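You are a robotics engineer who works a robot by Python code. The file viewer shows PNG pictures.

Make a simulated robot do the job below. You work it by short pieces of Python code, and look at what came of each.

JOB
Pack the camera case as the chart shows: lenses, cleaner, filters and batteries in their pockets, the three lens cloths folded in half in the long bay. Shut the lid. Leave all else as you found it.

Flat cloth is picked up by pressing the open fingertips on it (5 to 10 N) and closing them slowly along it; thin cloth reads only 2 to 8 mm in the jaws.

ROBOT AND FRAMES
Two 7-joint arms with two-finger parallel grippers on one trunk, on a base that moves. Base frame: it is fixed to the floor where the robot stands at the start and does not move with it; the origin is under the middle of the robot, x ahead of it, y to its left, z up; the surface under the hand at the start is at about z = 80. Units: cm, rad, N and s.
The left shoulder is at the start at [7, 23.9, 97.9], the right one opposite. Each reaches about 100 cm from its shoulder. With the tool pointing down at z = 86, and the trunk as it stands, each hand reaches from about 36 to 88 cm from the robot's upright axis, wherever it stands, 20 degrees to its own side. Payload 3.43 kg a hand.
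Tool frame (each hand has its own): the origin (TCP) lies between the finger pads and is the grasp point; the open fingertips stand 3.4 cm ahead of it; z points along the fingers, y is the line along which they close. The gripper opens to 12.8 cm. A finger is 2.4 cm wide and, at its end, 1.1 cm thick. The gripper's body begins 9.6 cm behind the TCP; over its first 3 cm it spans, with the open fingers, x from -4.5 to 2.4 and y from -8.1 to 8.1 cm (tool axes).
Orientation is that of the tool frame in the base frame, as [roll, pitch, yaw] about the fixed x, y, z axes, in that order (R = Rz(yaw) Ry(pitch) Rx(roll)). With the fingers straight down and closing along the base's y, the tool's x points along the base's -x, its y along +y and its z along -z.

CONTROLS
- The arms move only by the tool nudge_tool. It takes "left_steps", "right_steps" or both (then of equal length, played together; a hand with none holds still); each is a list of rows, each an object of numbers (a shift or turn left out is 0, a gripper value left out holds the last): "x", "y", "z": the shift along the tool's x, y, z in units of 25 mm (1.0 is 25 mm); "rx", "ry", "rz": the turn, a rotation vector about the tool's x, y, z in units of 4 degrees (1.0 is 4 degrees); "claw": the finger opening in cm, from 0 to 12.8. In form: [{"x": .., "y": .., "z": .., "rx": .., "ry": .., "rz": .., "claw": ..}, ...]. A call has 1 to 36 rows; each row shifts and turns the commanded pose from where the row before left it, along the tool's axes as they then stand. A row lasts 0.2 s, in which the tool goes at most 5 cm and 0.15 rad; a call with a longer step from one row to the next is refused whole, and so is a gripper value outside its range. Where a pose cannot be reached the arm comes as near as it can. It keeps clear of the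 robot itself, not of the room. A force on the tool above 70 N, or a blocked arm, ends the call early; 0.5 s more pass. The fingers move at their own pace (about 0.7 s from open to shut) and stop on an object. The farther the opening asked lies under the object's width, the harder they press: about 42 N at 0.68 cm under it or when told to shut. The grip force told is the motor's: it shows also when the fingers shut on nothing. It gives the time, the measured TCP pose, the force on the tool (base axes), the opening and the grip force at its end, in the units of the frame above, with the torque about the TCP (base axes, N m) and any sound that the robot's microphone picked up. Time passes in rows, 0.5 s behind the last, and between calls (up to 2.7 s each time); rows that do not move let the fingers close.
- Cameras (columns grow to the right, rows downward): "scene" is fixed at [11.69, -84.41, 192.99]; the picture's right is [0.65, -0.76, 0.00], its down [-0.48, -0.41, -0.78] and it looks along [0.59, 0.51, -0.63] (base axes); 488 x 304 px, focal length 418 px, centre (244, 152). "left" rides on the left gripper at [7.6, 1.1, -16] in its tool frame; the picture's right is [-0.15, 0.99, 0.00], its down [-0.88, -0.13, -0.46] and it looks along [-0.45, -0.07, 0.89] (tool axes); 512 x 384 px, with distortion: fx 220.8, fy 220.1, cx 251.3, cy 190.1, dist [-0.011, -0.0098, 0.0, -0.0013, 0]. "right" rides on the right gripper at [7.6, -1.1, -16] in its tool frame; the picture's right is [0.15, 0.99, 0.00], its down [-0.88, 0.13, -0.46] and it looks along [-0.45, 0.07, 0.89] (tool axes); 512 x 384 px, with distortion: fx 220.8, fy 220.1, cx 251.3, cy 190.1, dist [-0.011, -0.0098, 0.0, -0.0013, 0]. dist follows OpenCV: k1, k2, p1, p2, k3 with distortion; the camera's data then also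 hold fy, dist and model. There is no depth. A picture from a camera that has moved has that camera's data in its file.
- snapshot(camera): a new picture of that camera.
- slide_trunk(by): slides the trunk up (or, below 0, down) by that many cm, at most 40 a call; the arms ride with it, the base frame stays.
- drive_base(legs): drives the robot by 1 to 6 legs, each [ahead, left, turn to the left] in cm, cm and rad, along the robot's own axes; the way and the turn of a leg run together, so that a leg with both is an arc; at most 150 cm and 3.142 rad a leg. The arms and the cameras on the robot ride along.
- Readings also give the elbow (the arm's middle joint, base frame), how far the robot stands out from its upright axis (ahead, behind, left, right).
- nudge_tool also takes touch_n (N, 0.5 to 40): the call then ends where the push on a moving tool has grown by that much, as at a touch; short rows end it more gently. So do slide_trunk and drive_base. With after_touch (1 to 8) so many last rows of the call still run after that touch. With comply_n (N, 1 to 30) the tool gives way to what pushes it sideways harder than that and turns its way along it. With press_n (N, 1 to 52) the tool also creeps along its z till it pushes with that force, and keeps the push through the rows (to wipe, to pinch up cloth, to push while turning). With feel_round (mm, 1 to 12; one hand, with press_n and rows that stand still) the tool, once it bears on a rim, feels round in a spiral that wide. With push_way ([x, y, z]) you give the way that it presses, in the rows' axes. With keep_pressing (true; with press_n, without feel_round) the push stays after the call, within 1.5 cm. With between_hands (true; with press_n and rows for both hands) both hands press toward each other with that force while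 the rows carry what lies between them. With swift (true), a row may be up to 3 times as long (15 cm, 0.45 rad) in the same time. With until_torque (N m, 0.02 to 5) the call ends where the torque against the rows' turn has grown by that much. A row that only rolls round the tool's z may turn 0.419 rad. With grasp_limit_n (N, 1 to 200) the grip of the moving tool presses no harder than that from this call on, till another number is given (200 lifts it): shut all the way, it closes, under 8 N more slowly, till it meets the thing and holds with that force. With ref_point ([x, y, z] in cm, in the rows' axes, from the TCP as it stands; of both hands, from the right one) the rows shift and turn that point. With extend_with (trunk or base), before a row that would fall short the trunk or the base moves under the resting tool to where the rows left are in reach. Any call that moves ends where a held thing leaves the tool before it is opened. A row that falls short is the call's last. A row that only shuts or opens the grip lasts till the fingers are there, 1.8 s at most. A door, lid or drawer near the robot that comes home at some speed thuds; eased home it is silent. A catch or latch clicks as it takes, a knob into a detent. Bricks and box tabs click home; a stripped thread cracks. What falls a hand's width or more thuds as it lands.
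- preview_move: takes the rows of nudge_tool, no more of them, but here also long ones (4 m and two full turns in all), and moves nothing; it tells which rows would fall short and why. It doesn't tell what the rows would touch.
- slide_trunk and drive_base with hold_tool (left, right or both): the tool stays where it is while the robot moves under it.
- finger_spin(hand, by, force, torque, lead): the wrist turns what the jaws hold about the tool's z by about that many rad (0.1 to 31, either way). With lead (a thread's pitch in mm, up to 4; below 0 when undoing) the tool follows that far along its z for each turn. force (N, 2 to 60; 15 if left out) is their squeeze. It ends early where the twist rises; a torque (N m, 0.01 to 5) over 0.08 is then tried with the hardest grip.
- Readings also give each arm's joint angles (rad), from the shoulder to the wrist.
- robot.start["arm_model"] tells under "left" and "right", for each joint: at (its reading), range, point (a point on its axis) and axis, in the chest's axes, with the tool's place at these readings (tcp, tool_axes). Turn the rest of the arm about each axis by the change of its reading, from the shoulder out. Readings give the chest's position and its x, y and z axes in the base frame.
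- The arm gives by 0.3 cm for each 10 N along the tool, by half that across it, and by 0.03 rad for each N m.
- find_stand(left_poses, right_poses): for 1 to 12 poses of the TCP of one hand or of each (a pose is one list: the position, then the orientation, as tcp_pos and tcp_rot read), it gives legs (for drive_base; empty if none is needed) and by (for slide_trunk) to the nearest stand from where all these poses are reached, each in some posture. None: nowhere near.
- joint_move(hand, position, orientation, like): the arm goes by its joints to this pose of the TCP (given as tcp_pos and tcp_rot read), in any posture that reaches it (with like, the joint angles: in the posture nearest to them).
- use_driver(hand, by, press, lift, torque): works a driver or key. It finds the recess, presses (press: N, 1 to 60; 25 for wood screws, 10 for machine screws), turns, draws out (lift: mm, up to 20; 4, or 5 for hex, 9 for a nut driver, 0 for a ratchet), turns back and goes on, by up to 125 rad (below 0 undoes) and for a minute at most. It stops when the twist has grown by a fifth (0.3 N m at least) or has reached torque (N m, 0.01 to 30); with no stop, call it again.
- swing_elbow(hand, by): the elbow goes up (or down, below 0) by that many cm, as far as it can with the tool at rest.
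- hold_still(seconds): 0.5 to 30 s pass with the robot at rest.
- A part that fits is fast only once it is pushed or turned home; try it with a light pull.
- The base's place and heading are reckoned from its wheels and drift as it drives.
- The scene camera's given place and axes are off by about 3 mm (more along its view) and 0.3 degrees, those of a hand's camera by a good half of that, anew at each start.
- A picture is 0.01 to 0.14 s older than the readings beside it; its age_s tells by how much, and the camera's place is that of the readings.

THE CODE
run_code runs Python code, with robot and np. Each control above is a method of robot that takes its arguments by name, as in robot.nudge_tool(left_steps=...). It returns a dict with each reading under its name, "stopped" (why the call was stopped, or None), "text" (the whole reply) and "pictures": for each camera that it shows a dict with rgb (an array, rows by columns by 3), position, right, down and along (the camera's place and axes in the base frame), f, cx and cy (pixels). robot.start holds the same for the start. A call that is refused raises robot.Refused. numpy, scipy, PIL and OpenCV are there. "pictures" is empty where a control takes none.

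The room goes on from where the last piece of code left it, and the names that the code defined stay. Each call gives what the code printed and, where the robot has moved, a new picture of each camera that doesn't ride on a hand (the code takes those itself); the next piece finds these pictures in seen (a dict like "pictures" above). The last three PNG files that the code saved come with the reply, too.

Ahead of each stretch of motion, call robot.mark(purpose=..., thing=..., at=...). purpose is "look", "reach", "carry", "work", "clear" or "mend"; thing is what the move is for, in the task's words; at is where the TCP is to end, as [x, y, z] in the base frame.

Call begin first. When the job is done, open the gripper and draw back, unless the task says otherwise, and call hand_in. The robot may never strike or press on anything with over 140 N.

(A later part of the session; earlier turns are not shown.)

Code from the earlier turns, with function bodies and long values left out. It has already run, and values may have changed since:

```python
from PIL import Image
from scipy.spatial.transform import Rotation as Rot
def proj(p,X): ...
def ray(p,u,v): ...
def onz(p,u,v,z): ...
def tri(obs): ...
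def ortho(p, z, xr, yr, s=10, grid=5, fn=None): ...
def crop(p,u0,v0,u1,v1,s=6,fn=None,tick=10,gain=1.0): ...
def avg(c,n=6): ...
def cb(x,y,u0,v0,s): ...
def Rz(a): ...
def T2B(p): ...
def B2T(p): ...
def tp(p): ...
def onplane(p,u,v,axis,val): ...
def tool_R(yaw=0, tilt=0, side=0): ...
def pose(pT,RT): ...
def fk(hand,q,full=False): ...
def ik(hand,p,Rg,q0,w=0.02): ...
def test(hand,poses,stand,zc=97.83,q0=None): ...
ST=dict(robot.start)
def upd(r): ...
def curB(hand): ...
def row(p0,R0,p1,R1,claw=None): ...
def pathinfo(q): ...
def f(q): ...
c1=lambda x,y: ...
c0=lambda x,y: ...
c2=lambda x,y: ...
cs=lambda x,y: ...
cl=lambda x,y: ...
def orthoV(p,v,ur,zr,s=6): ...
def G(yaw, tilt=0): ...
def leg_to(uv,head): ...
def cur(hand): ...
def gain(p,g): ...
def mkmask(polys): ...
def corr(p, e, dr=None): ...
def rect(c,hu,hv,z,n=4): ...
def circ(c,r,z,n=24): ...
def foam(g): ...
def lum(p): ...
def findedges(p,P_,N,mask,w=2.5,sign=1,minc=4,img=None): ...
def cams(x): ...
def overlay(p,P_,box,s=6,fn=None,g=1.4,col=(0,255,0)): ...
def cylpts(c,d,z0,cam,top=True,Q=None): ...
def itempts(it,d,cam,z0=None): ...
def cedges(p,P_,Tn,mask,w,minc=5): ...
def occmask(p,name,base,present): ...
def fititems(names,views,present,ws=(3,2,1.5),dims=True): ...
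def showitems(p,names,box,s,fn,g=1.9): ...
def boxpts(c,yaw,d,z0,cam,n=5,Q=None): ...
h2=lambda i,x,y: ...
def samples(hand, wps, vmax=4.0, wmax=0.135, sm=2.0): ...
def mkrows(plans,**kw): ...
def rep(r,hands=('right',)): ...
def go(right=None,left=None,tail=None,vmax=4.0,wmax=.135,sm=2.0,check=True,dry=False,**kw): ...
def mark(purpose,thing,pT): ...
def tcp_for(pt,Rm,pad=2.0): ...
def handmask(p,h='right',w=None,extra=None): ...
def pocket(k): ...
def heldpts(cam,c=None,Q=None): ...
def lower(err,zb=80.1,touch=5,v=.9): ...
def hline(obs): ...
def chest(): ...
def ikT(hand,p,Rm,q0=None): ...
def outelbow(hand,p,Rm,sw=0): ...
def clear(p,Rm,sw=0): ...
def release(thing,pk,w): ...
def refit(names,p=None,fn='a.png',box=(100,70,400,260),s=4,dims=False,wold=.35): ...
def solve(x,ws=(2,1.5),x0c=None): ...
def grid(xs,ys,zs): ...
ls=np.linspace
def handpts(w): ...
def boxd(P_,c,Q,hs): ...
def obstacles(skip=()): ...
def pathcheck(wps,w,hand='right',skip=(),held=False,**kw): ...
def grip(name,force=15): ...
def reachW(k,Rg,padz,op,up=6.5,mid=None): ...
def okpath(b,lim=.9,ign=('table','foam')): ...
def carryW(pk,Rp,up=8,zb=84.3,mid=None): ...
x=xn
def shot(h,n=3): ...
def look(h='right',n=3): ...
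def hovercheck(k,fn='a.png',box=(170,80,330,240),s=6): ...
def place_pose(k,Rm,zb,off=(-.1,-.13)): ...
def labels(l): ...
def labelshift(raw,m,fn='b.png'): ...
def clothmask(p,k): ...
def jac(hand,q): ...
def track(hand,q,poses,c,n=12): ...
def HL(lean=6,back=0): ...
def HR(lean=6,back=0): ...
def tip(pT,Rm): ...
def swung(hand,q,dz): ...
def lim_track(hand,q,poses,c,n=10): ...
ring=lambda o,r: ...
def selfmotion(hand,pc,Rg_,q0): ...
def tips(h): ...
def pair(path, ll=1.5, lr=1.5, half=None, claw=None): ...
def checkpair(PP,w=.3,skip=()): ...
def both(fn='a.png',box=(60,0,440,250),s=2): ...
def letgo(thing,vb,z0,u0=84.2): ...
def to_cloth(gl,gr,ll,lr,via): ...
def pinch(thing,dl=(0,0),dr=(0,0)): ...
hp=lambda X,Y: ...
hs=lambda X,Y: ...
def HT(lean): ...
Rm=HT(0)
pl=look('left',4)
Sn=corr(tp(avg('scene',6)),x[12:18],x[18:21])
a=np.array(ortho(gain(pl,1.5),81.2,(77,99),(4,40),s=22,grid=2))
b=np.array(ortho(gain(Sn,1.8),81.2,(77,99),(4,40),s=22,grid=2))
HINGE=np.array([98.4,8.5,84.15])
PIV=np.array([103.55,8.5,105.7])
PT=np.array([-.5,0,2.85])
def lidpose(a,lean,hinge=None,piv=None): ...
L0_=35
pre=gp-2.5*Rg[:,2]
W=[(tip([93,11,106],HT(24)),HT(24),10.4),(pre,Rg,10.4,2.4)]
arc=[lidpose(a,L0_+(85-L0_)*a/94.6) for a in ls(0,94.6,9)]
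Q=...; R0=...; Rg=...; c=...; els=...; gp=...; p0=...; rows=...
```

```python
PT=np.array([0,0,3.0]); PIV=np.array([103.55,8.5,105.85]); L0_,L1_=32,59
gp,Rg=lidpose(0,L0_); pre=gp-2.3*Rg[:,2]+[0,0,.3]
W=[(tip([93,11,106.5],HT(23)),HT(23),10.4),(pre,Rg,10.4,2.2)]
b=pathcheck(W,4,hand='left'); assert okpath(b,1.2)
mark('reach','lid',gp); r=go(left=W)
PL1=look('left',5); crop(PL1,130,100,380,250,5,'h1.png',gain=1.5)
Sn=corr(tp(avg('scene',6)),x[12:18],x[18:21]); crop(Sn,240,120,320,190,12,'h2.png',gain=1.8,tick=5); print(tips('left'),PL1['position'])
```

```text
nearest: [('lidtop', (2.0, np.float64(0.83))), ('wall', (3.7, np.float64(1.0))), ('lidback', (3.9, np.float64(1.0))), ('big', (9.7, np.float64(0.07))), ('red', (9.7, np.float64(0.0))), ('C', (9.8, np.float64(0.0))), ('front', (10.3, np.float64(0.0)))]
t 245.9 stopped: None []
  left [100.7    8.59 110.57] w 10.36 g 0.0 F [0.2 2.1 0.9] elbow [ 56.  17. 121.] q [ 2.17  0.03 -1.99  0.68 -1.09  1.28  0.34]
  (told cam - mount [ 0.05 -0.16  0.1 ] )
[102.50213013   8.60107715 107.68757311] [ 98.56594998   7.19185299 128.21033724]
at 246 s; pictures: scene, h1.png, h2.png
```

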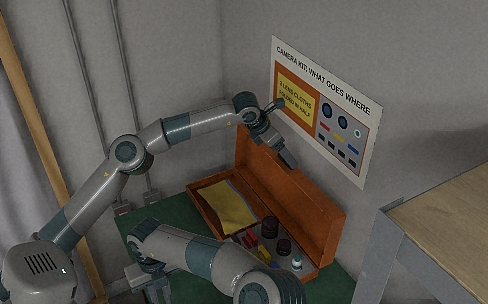

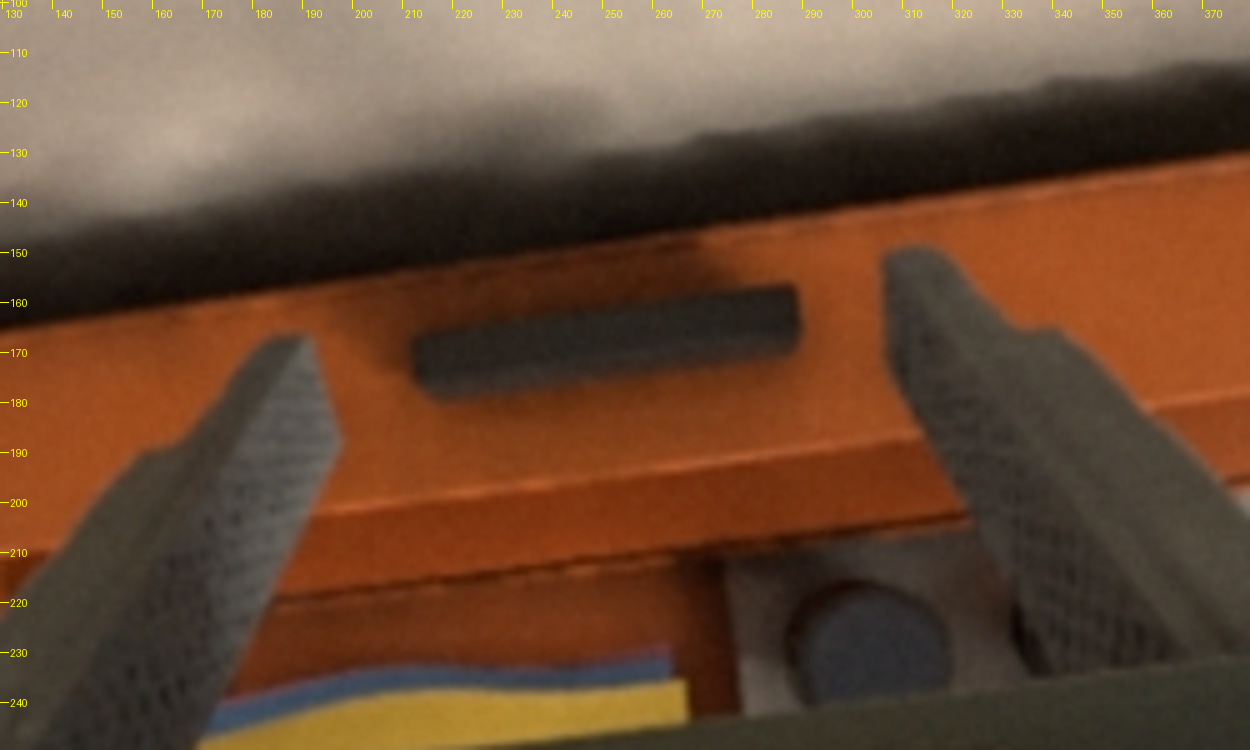

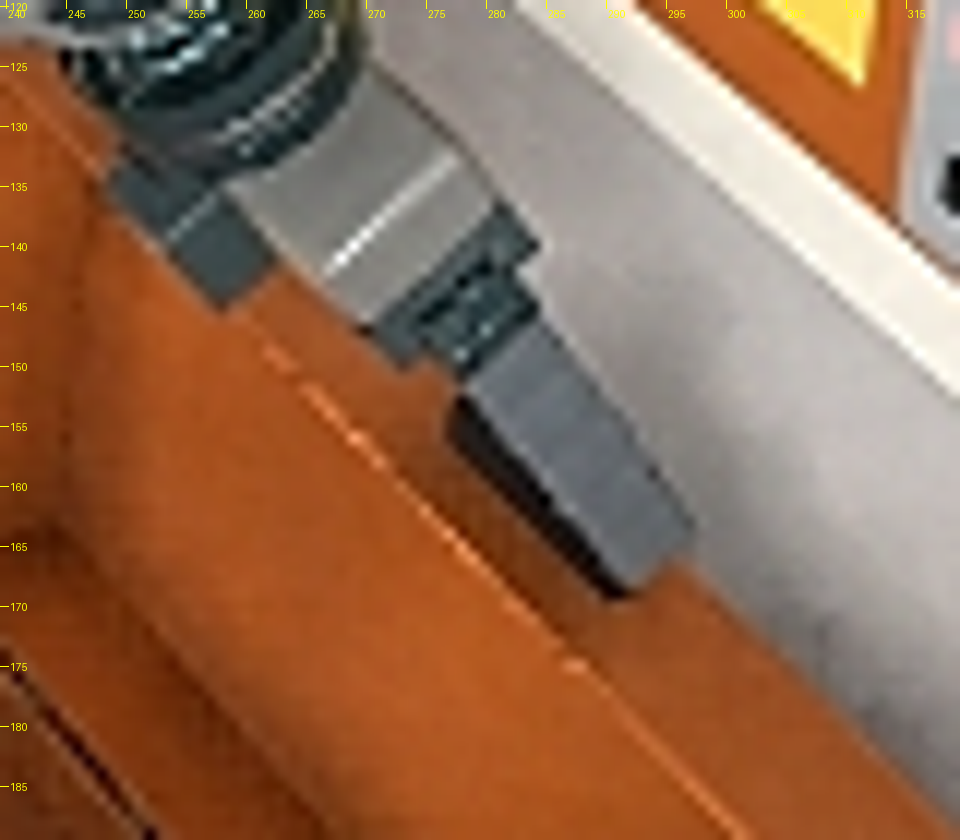

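```python
def line_uz(obs):
    # edges that run along v: intersect the viewing planes in (u,z)
    A=[];b=[]
    for p,u,v in obs:
        d=ray(p,u,v)[[0,2]]; n=np.array([-d[1],d[0]])/np.linalg.norm(d); A.append(n); b.append(n@p['position'][[0,2]])
    s=np.linalg.lstsq(np.array(A),np.array(b),rcond=None)[0]; return s.round(2),(np.array(A)@s-b).round(2)
h1=lambda X,Y:(PL1,*cb(X,Y,130,100,5))
print('rim front edge',line_uz([h1(620,472),hp(100,385)]))
print('back edge',line_uz([h1(620,249),hp(400,150)]))
print('tab base near',line_uz([h1(620,377),hp(170,435)]))
print('tab top near',line_uz([h1(620,355),hp(325,490)]))
print('tab top far',line_uz([h1(620,309),hp(355,490)]))
print('tab ends',onz(*h1(412,360),106.2).round(2),onz(*h1(799,308),106.2).round(2))
pt,Rm=cur('left'); print(proj(PL1,pt+np.array([[1.2,-5.18,3.4],[-1.2,-5.18,3.4],[1.2,5.18,3.4],[-1.2,5.18,3.4]])@Rm.T)[0].round(1).tolist(),[cb(*q,130,100,5) for q in[(308,337),(343,440),(882,255),(888,370)]])
```

```text
rim front edge (array([100.23, 104.58]), array([-0., -0.]))
back edge (array([105.16, 104.31]), array([0., 0.]))
tab base near (array([102.26, 104.66]), array([-0., -0.]))
tab top near (array([102.46, 106.26]), array([0., 0.]))
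tab top far (array([103.4 , 106.25]), array([0., 0.]))
tab ends [102.95  12.52 106.2 ] [102.92   4.6  106.2 ]
[[192.2, 163.7], [198.7, 186.4], [303.5, 148.1], [304.5, 172.3]] [(191.1, 166.9), (198.1, 187.5), (305.9, 150.5), (307.1, 173.5)]
at 246 s; pictures: none, as the robot has not moved
```

```python
HINGE=np.array([98.4,8.56,83.95]); PIV=np.array([103.0,8.56,105.68])
gp,Rg=lidpose(0,L0_)
r=go(left=[(gp,Rg,9.2,.9)],sm=1,touch_n=4); pt,Rm=cur('left'); print('pivot',(pt+Rm@PT).round(2))
r=upd(robot.nudge_tool(left_steps=[{'claw':0}],grasp_limit_n=26)); rep(r,('left',))
pl=look('left',3); crop(pl,130,100,380,250,5,'h1.png',gain=1.5)
```

```text
t 247.4 stopped: None []
  left [101.43   8.53 108.29] w 9.16 g 0.1 F [1.1 2.5 1.5] elbow [ 57.  17. 120.] q [ 2.15  0.04 -2.    0.71 -1.1   1.25  0.36]
pivot [103.02   8.54 105.74]
t 248.2 stopped: None []
  left [101.43   8.6  108.21] w 7.98 g 24.8 F [-1.   3.3  1.2] elbow [ 57.  17. 120.] q [ 2.15  0.04 -2.    0.72 -1.1   1.24  0.37]
  (told cam - mount [ 0.01 -0.15  0.09] )
at 248 s; pictures: scene, h1.png
```

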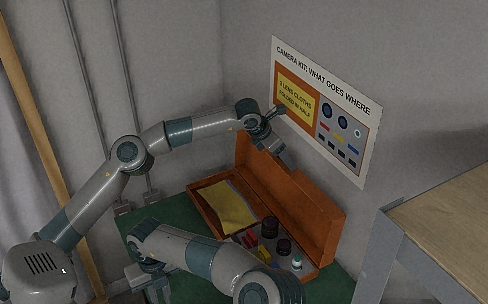

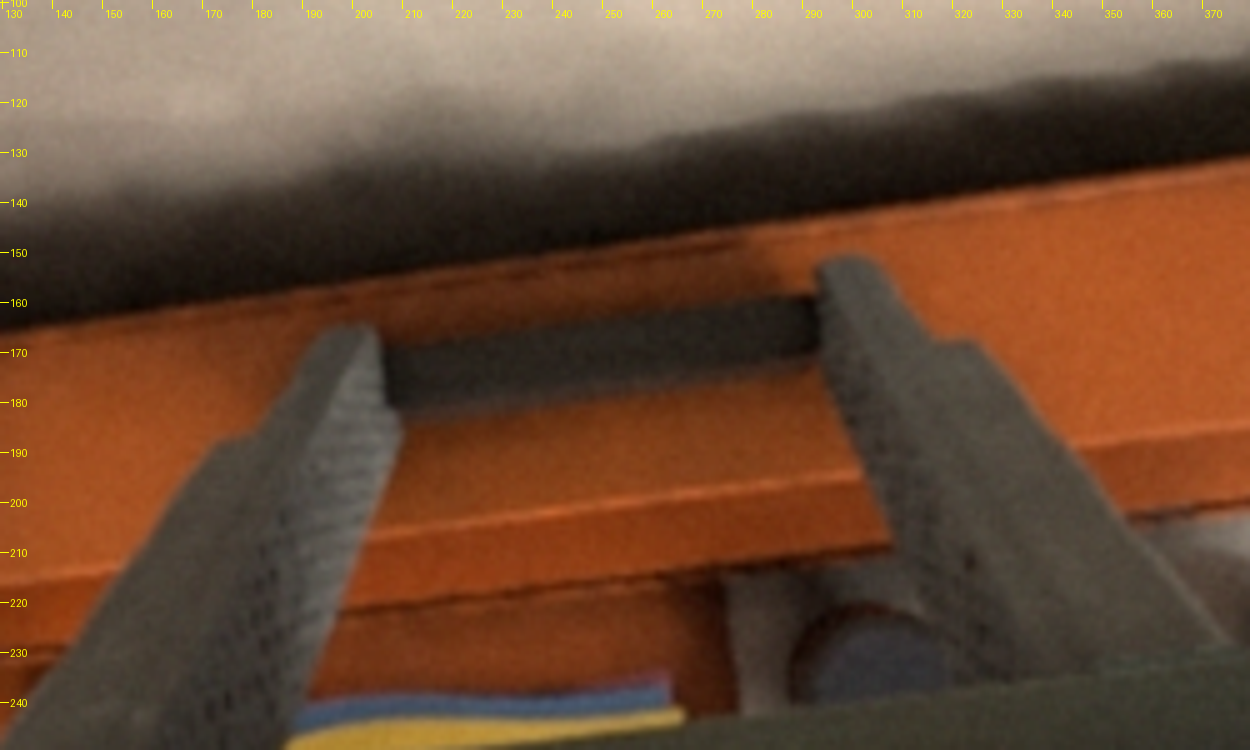

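```python
AF=95.1
def arcW(a0,a1,v):
    return [(*lidpose(a,L0_+(L1_-L0_)*min(a/AF,1)),None,v) for a in ls(a0,a1,max(int(abs(a1-a0)/4),1)+1)[1:]]
mark('work','lid',lidpose(AF,L1_)[0])
r=go(left=arcW(0,45,1.3),sm=3); pt,Rm=cur('left'); pv=pt+Rm@PT; print('pivot',pv.round(2),'radius',np.linalg.norm((pv-HINGE)[[0,2]]).round(2),ST['left_wrist_torque'])
pl=look('left',3); crop(pl,130,100,380,250,5,'h1.png',gain=1.5)
```

```text
t 252.1 stopped: None []
  left [ 84.12   8.67 104.68] w 8.0 g 25.3 F [3.  8.1 1.4] elbow [ 42.  30. 128.] q [ 2.49  0.43 -2.17  1.85 -1.54  0.84  1.17]
pivot [ 86.24   8.67 102.56] radius 22.23 [-0.43, 0.29, -0.51]
  (told cam - mount [ 0.01 -0.16  0.09] )
at 252 s; pictures: scene, h1.png
```

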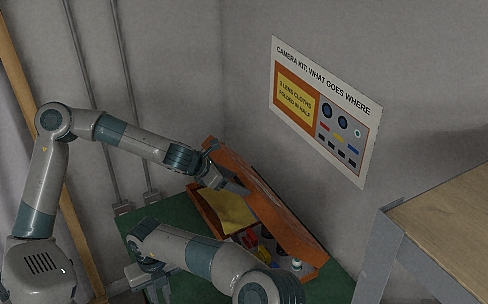

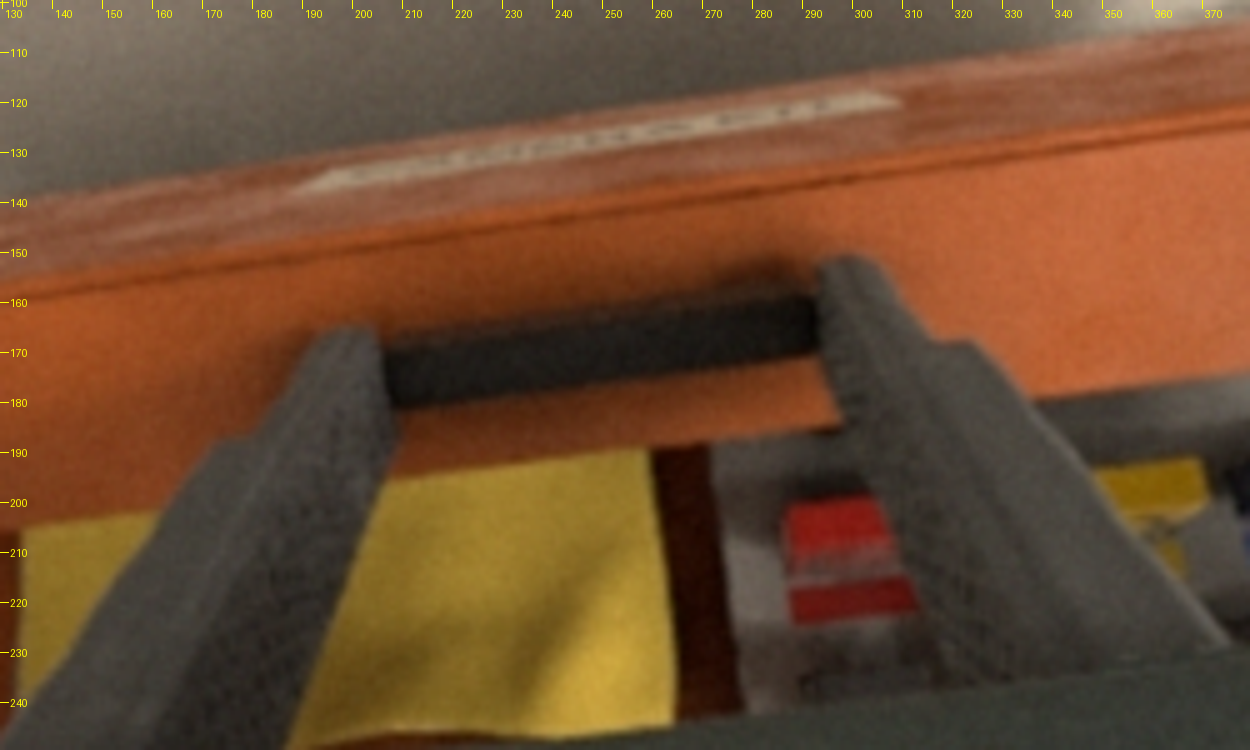

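```python
HINGE[1]=PIV[1]=8.82
r=go(left=arcW(45,87,1.2),sm=3); pt,Rm=cur('left'); pv=pt+Rm@PT; print('pivot',pv.round(2),'radius',np.linalg.norm((pv-HINGE)[[0,2]]).round(2),ST['left_wrist_torque'])
pl=look('left',3); crop(pl,60,40,460,260,3,'h1.png',gain=1.5)
```

```text
t 256.2 stopped: None []
  left [74.3   8.71 91.37] w 7.98 g 24.7 F [-1.3  9.7  2.7] elbow [ 45.  36. 121.] q [ 2.29  0.56 -2.17  2.43 -2.41  1.11  1.94]
pivot [76.81  8.71 89.72] radius 22.35 [-0.51, 0.56, -0.63]
  (told cam - mount [ 0.01 -0.15  0.1 ] )
at 256 s; pictures: scene, h1.png
```

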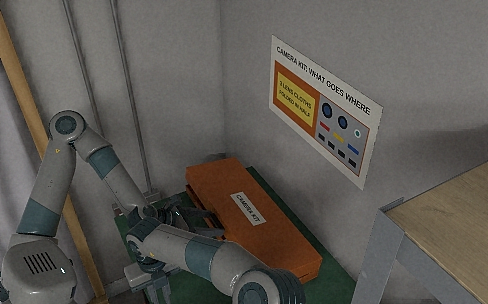

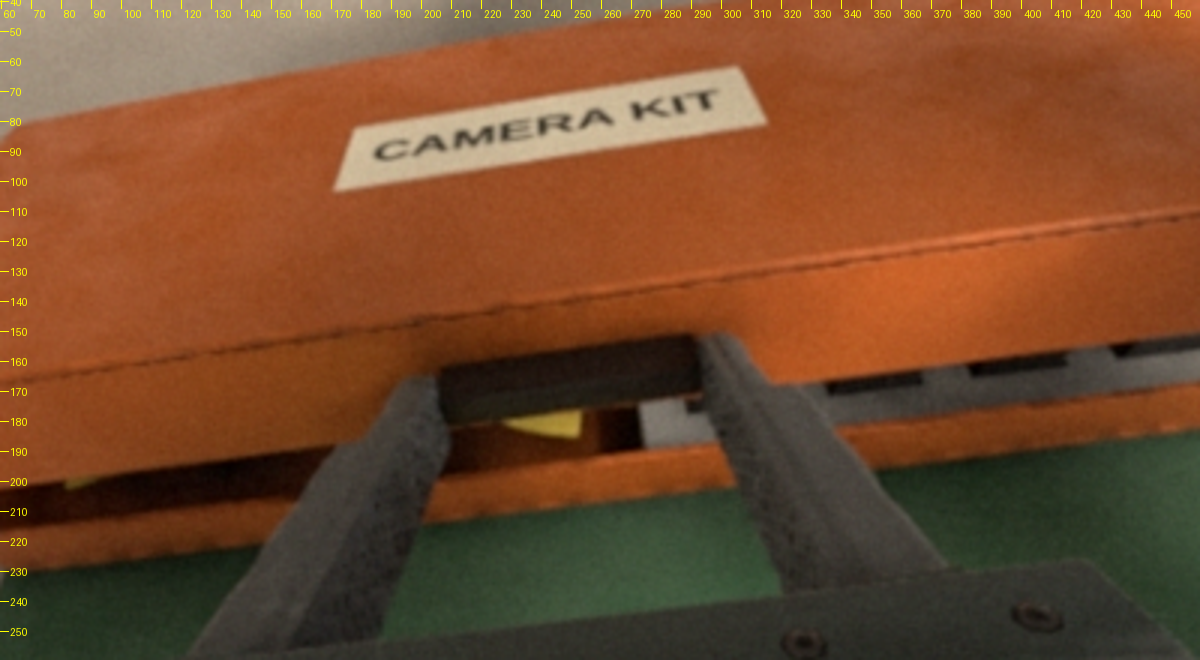

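```python
print(cur('left'))
print(ST.keys())
for w in arcW(87,97,.5): print(w[0].round(2), w[2:], )
```

```text
(array([74.30384312,  8.70709471, 91.37      ]), array([[ 0.55035678,  0.00250011,  0.83492584],
       [ 0.0021078 , -0.99999649,  0.001605  ],
       [ 0.83492693,  0.00087653, -0.55036012]]))
dict_keys(['stopped', 'text', 'clock', 'left_tcp_pos', 'left_tcp_rot', 'left_wrist_force', 'left_wrist_torque', 'left_width', 'left_gripper_force', 'left_joint angles', 'left_elbow', 'right_tcp_pos', 'right_tcp_rot', 'right_wrist_force', 'right_wrist_torque', 'right_width', 'right_gripper_force', 'right_joint angles', 'right_elbow', 'trunk travel left (down, up)', 'robot x, y, heading', 'stands out', 'chest position', 'chest axes', 'pictures', 'arm_model', "left joints allow a turn about the tool's z of", "right joints allow a turn about the tool's z of", 'left_mean force', 'right_mean force', 'stopped in row 6 (right hand)', 'stopped in row 7 (right hand)', 'stopped in row 2 (left hand)', 'stopped in row 8 (left hand)', 'stopped in row 5 (left hand)'])
[73.98  8.82 89.37] (None, 0.5)
[73.7   8.82 87.41] (None, 0.5)
at 256 s; pictures: none, as the robot has not moved
```

```python
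from PIL import Image
Sn=corr(tp(avg('scene',4)),x[12:18],x[18:21])
L=look('left',3); Rr=look('right',3)
Image.fromarray(np.uint8(np.clip(Sn['rgb'],0,255))).resize((1464,912),Image.LANCZOS).save('s.png')
Image.fromarray(np.uint8(np.clip(L['rgb'],0,255))).resize((1024,768),Image.LANCZOS).save('l.png')
Image.fromarray(np.uint8(np.clip(Rr['rgb'],0,255))).resize((1024,768),Image.LANCZOS).save('r.png')
go(left=arcW(87,97,.5), sm=1, dry=True)
print(ST['left_wrist_force'],ST['left_wrist_torque'])
```

```text
(told cam - mount [ 0.01 -0.15  0.1 ] )
  (told cam - mount [ 0.19  0.07 -0.02] )
10 rows: every row is in reach
[2.1, 9.6, 2.7] [-0.51, 0.56, -0.63]
at 256 s; pictures: scene, s.png, l.png, r.png
```

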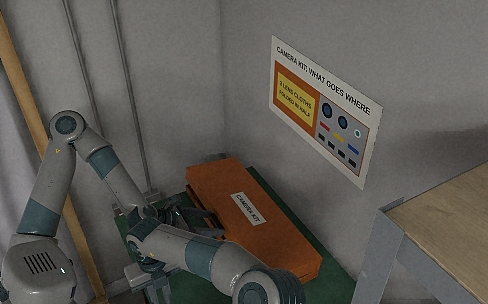

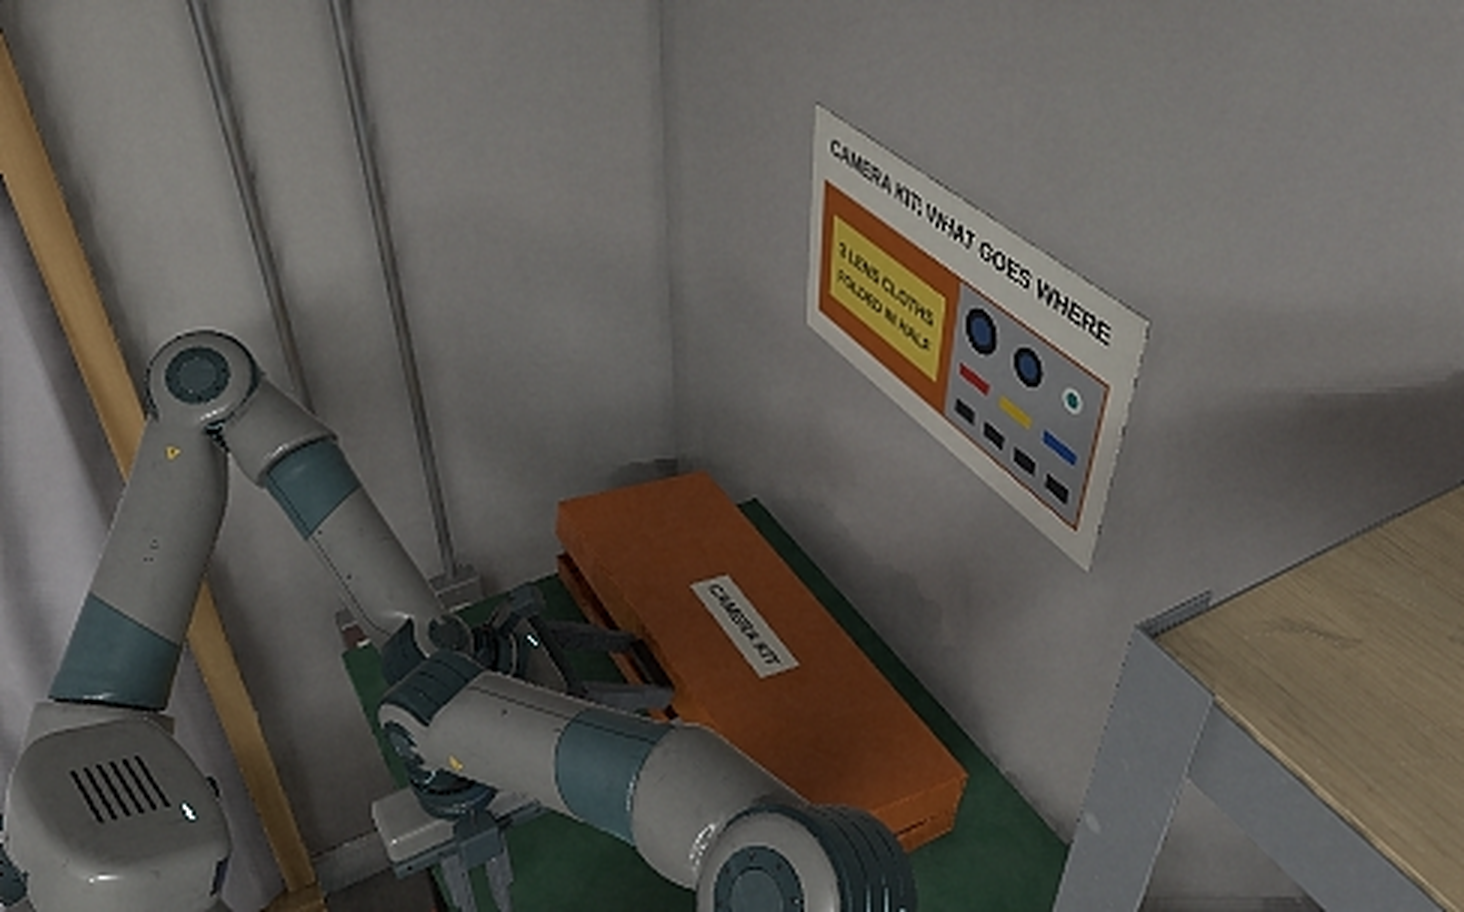

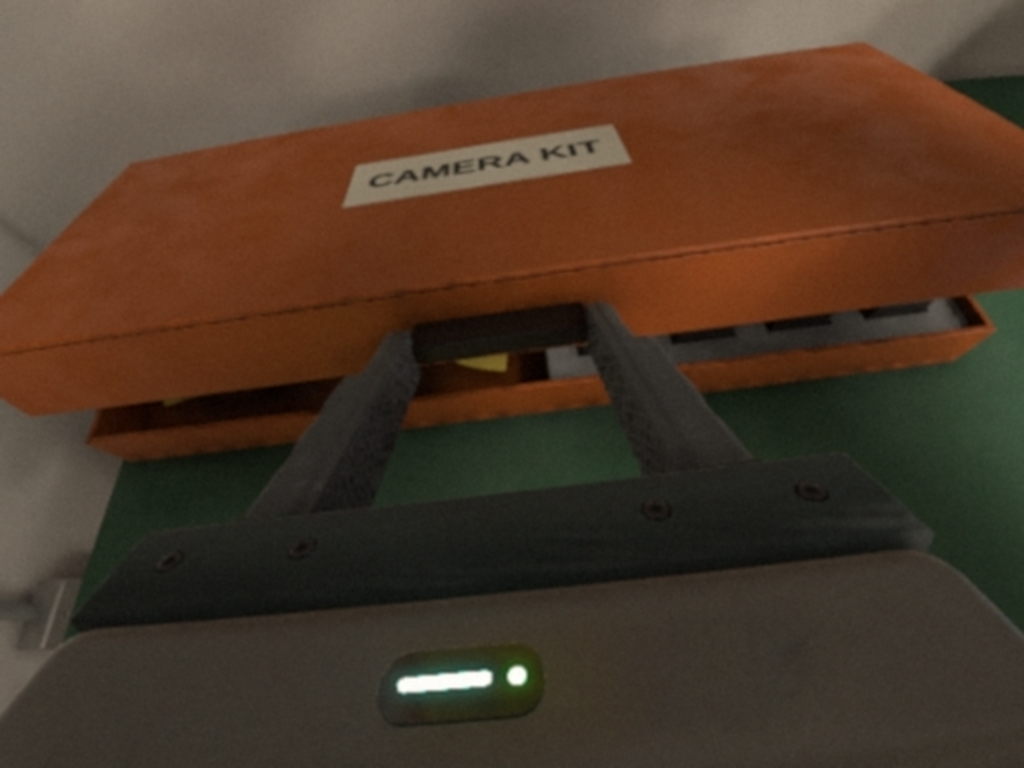

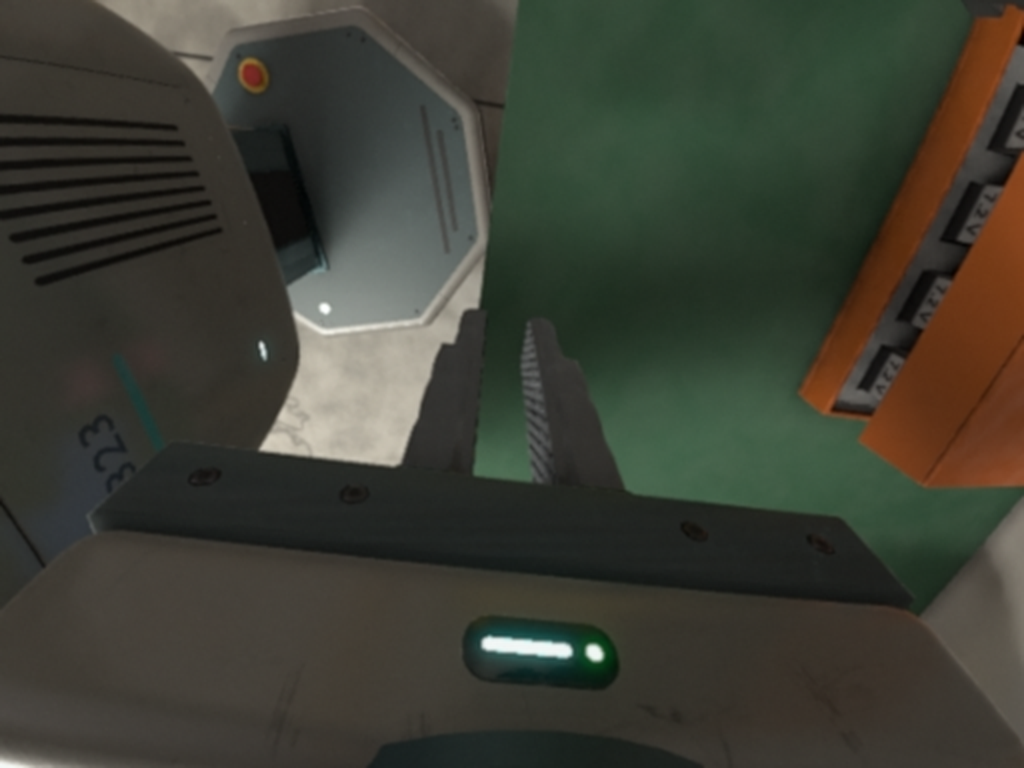

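```python
mark('work','lid',lidpose(AF,59)[0])
r=go(left=arcW(87,97,.5), sm=1, touch_n=8)
print(r['text'])
p,Rm=cur('left'); print('pivot',(p+Rm@PT).round(2))
L=look('left',3); Rr=look('right',3)
Image.fromarray(np.uint8(np.clip(L['rgb'],0,255))).resize((1024,768),Image.LANCZOS).save('l.png')
Image.fromarray(np.uint8(np.clip(Rr['rgb'],0,255))).resize((1024,768),Image.LANCZOS).save('r.png')
```

```text
t 258.8 stopped: stopped in row 10 (left hand): the force on the tool changed by as much as was asked; the commanded pose now lies on the row's line, as far along as the tool got []
  left [73.61  8.72 88.14] w 8.0 g 25.3 F [-4.2  4.7 -1.5] elbow [ 47.  38. 116.] q [ 2.14  0.58 -2.14  2.48 -2.56  1.24  1.97]
clock: 258.8
left_tcp_pos: [72.24, -16.6, 88.14]
left_tcp_rot: [3.136, -1.026, -0.34]
left_wrist_force: [-2.4, 5.9, -1.5]
left_wrist_torque: [-0.25, 0.59, -0.51]
left_width: 8.0
left_gripper_force: 25.3
left_joint angles: [2.145, 0.585, -2.138, 2.485, -2.56, 1.237, 1.967]
left_elbow: [56.8, 19.9, 116.3]
right_tcp_pos: [43.77, -28.79, 96.91]
right_tcp_rot: [3.142, 0.0, 1.225]
right_wrist_force: [0.0, -0.8, -0.6]
right_wrist_torque: [0.14, 0.01, 0.01]
right_width: 1.84
right_gripper_force: 0.2
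right_joint angles: [2.445, 0.384, -1.656, 2.309, -0.775, 1.258, 0.45]
right_elbow: [44.6, -61.6, 128.8]
left joints allow a turn about the tool's z of: [5.411, -2.269]
trunk travel left (down, up): [-45.6, 48.4]
robot x, y, heading: [14.16, -22.12, -0.081]
stands out: [62.0, 30.0, 54.0, 44.0]
chest position: [14.41, -22.09, 97.51]
chest axes: [[0.9968, -0.0793, -0.0031], [0.0793, 0.9968, -0.0007], [0.0032, 0.0005, 1.0]]
stopped in row 10 (left hand): the force on the tool changed by as much as was asked; the commanded pose now lies on the row's line, as far along as the tool got
pivot [76.17  8.72 86.59]
  (told cam - mount [-0.03 -0.15  0.09] )
  (told cam - mount [ 0.19  0.07 -0.02] )
at 259 s; pictures: scene, l.png, r.png
```

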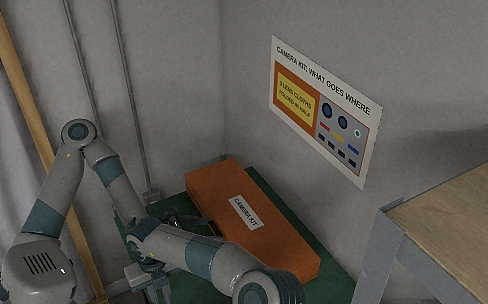

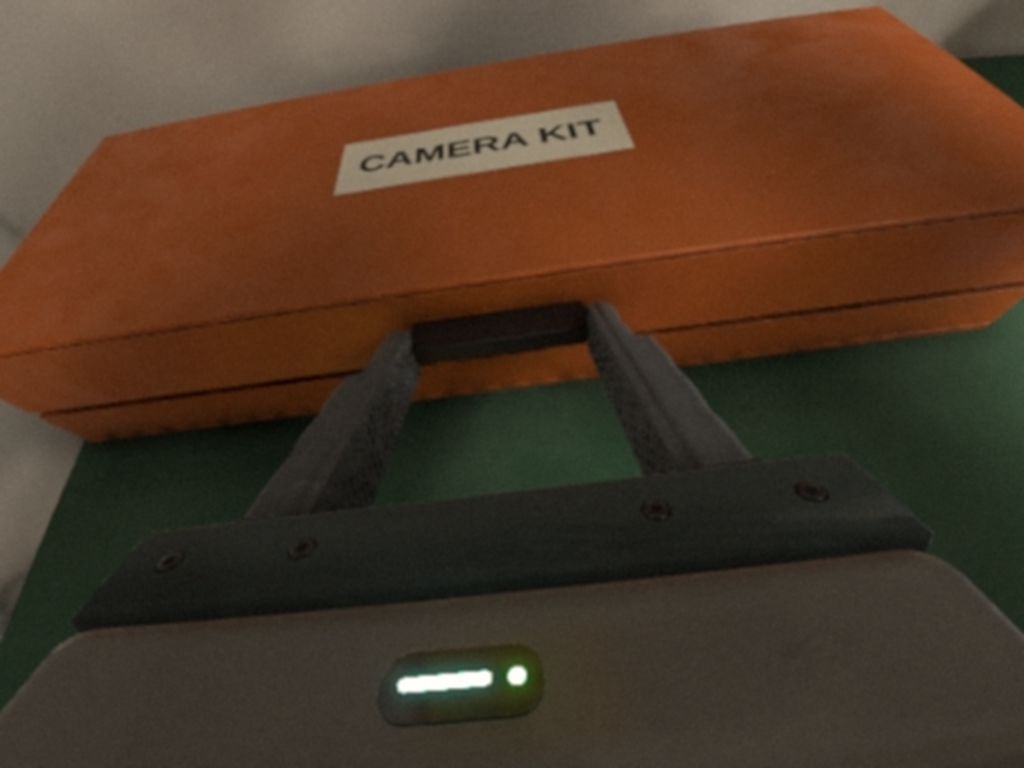

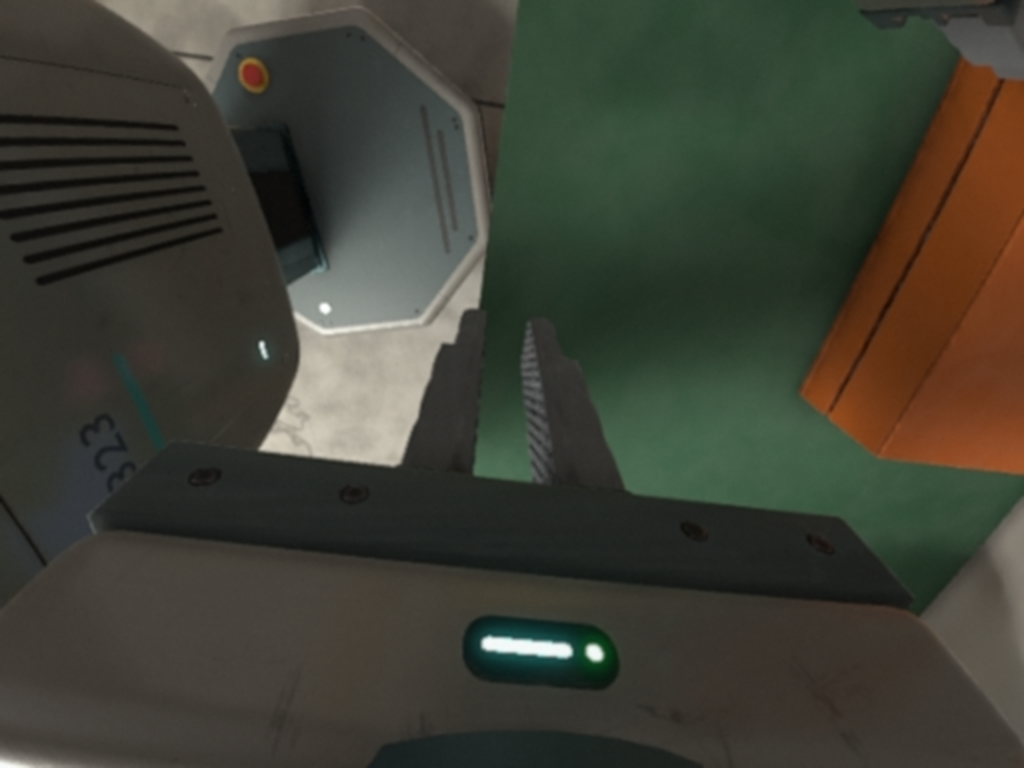

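```python
p,Rm=cur('left')
mark('work','lid',p+[0,0,-.5])
r=go(left=[(p+np.array([0,0,-1.0]),Rm,None,.2)], sm=0.5, touch_n=12)
print(r['text'])
p,Rm=cur('left'); print('pivot',(p+Rm@PT).round(2))
L=look('left',3); Rr=look('right',3)
Image.fromarray(np.uint8(np.clip(L['rgb'],0,255))).resize((1024,768),Image.LANCZOS).save('l.png')
Image.fromarray(np.uint8(np.clip(Rr['rgb'],0,255))).resize((1024,768),Image.LANCZOS).save('r.png')
```

```text
t 260.4 stopped: None ['heard: click']
  left [73.56  8.72 87.73] w 8.0 g 24.9 F [-5.6  5.8 10.1] elbow [ 47.  38. 115.] q [ 2.12  0.58 -2.14  2.49 -2.59  1.26  1.97]
clock: 260.4
left_tcp_pos: [72.19, -16.59, 87.73]
left_tcp_rot: [3.138, -1.04, -0.342]
left_wrist_force: [-3.3, 7.3, 10.1]
left_wrist_torque: [-0.23, 0.15, -0.47]
left_width: 8.0
left_gripper_force: 24.9
left_joint angles: [2.121, 0.583, -2.138, 2.491, -2.594, 1.26, 1.974]
left_elbow: [57.2, 19.8, 115.5]
right_tcp_pos: [43.71, -28.77, 96.91]
right_tcp_rot: [3.142, 0.0, 1.225]
right_wrist_force: [-0.1, -0.7, -0.3]
right_wrist_torque: [0.12, -0.01, 0.01]
right_width: 1.84
right_gripper_force: 0.1
right_joint angles: [2.443, 0.384, -1.658, 2.309, -0.777, 1.258, 0.45]
right_elbow: [44.6, -61.6, 128.7]
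left joints allow a turn about the tool's z of: [5.411, -2.269]
trunk travel left (down, up): [-45.6, 48.4]
robot x, y, heading: [14.16, -22.12, -0.08]
stands out: [62.0, 30.0, 54.0, 44.0]
chest position: [14.29, -22.07, 97.54]
chest axes: [[0.9969, -0.0792, -0.002], [0.0792, 0.9969, -0.0008], [0.002, 0.0006, 1.0]]
heard: click
pivot [76.14  8.71 86.21]
  (told cam - mount [-0.02 -0.13  0.08] )
  (told cam - mount [ 0.19  0.06 -0.02] )
at 260 s; pictures: scene, l.png, r.png
```

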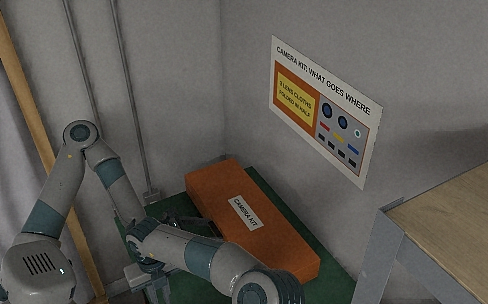

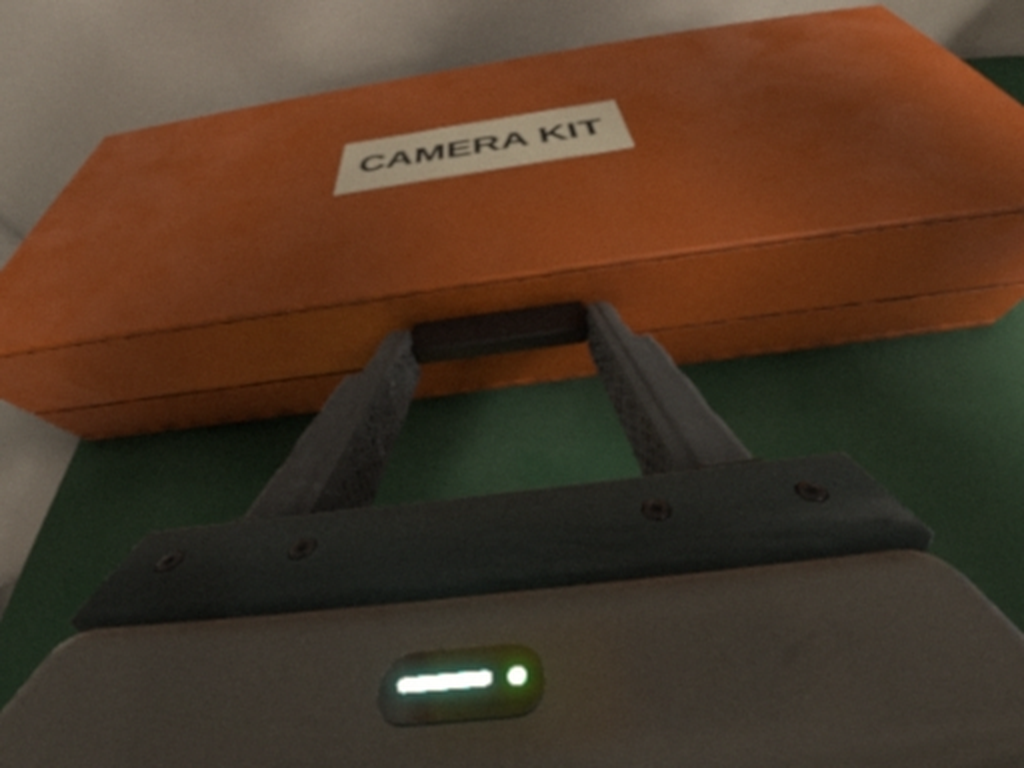

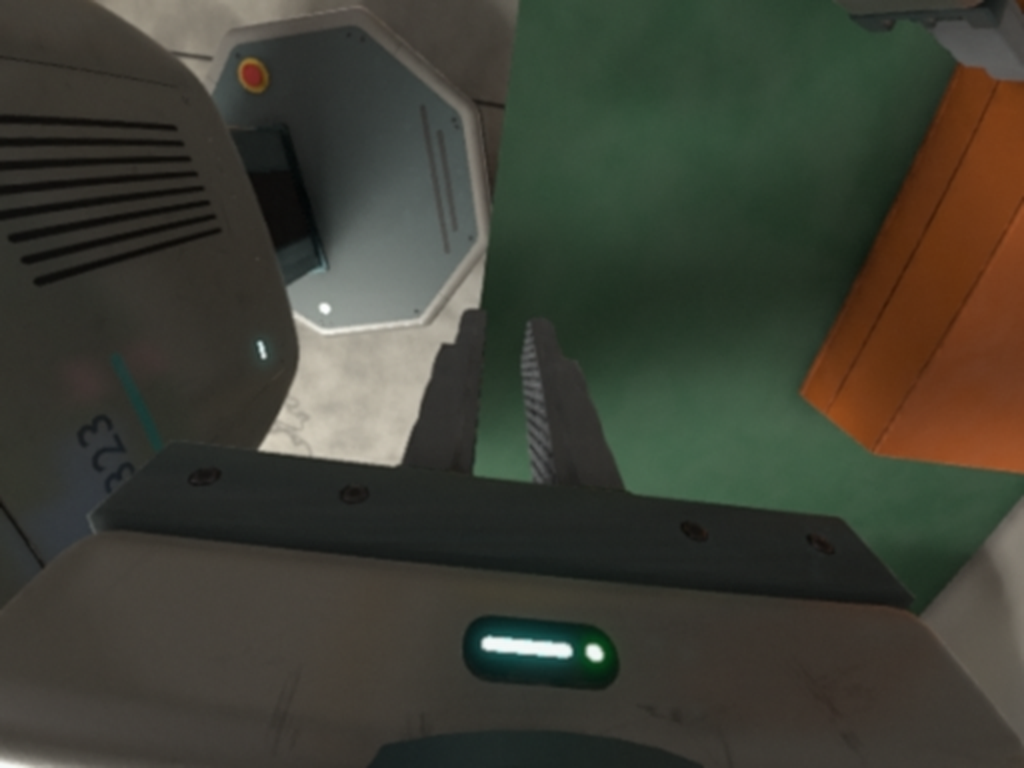

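```python
p,Rm=cur('left'); pr,Rr_=cur('right')
WL=[(p+np.array([-.25,0,.1]),Rm,10.6,.12),
    (p+np.array([-1.2,0,3.0]),HT(53),11.0,1.5),
    (np.array([70.0,10,96.0]),HT(43),11.0,3.0),
    (np.array([66.0,12,105.0]),HT(30),11.0,3.5)]
WR=[(pr,Rr_,8.0,1.0)]
try:
    rows=go(left=WL,sm=1,dry=True)
    for q in rows['left_steps']: print({k:round(v,2) for k,v in q.items()})
except Exception as e: print(e)
```

```text
11 rows: every row is in reach
{'x': -0.0, 'y': 0.0, 'z': -0.02, 'rx': -0.0, 'ry': -0.0, 'rz': 0.0, 'claw': 10.6}
{'x': -0.01, 'y': 0.0, 'z': -0.04, 'rx': 0.0, 'ry': 0.0, 'rz': 0.0}
{'x': 0.05, 'y': 0.0, 'z': -0.1, 'rx': 0.0, 'ry': -0.12, 'rz': 0.0, 'claw': 11.0}
{'x': 0.31, 'y': 0.0, 'z': -0.36, 'rx': 0.01, 'ry': -0.64, 'rz': 0.0}
{'x': 0.36, 'y': -0.02, 'z': -0.47, 'rx': 0.01, 'ry': -0.77, 'rz': 0.0}
{'x': 0.47, 'y': -0.18, 'z': -0.81, 'rx': 0.0, 'ry': -1.06, 'rz': 0.0}
{'x': 0.46, 'y': -0.24, 'z': -0.98, 'rx': -0.0, 'ry': -1.16, 'rz': -0.0}
{'x': 0.42, 'y': -0.25, 'z': -1.12, 'rx': 0.0, 'ry': -1.09, 'rz': -0.0}
{'x': 0.35, 'y': -0.26, 'z': -1.21, 'rx': -0.0, 'ry': -1.04, 'rz': -0.0}
{'x': 0.26, 'y': -0.25, 'z': -1.22, 'rx': -0.0, 'ry': -1.03, 'rz': -0.0}
{'x': 0.08, 'y': -0.12, 'z': -0.58, 'rx': -0.0, 'ry': -0.48, 'rz': -0.0}
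at 260 s; pictures: scene
```

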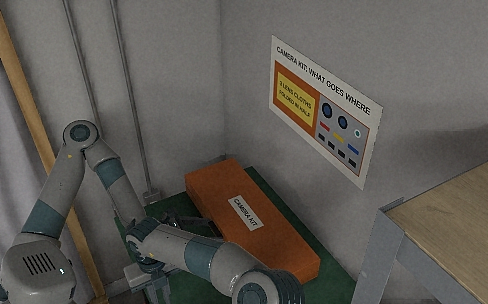

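```python
WL=[(p+np.array([-1.2,0,3.0]),HT(53),None,1.2),
    (np.array([70.0,10,96.0]),HT(43),None,3.0),
    (np.array([66.0,12,105.0]),HT(30),None,3.5)]
rows=mkrows({'left':WL},sm=1)['left_steps']
Ls=[{'claw':11.0}]+rows
Rs=[{}]+[{'claw':8.0}]+[{} for _ in rows[1:]]
print(robot.preview_move(left_steps=Ls,right_steps=Rs)['text'])
mark('clear','lid',np.array([66.0,12,104.5]))
r=upd(robot.nudge_tool(left_steps=Ls,right_steps=Rs)); rep(r,('left','right'))
Sn=corr(tp(avg('scene',4)),x[12:18],x[18:21])
L=look('left',3); Rr=look('right',3)
Image.fromarray(np.uint8(np.clip(Sn['rgb'],0,255))).resize((1464,912),Image.LANCZOS).save('s.png')
Image.fromarray(np.uint8(np.clip(L['rgb'],0,255))).resize((1024,768),Image.LANCZOS).save('l.png')
Image.fromarray(np.uint8(np.clip(Rr['rgb'],0,255))).resize((1024,768),Image.LANCZOS).save('r.png')
```

```text
every row is in reach
t 264.6 stopped: None []
  left [ 66.63  11.94 104.73] w 10.98 g 0.0 F [1.  2.5 0. ] elbow [ 33.  38. 127.] q [ 2.61  0.68 -2.02  2.12 -1.21  1.17  1.06]
  right [ 50.93 -12.38  96.92] w 7.96 g 0.1 F [-0.5 -0.6  0. ] elbow [ 63. -43. 129.] q [ 2.44  0.38 -1.66  2.31 -0.78  1.26  0.45]
  (told cam - mount [ 0.02 -0.12  0.09] )
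  (told cam - mount [ 0.18  0.09 -0.02] )
at 265 s; pictures: scene, s.png, l.png, r.png
```

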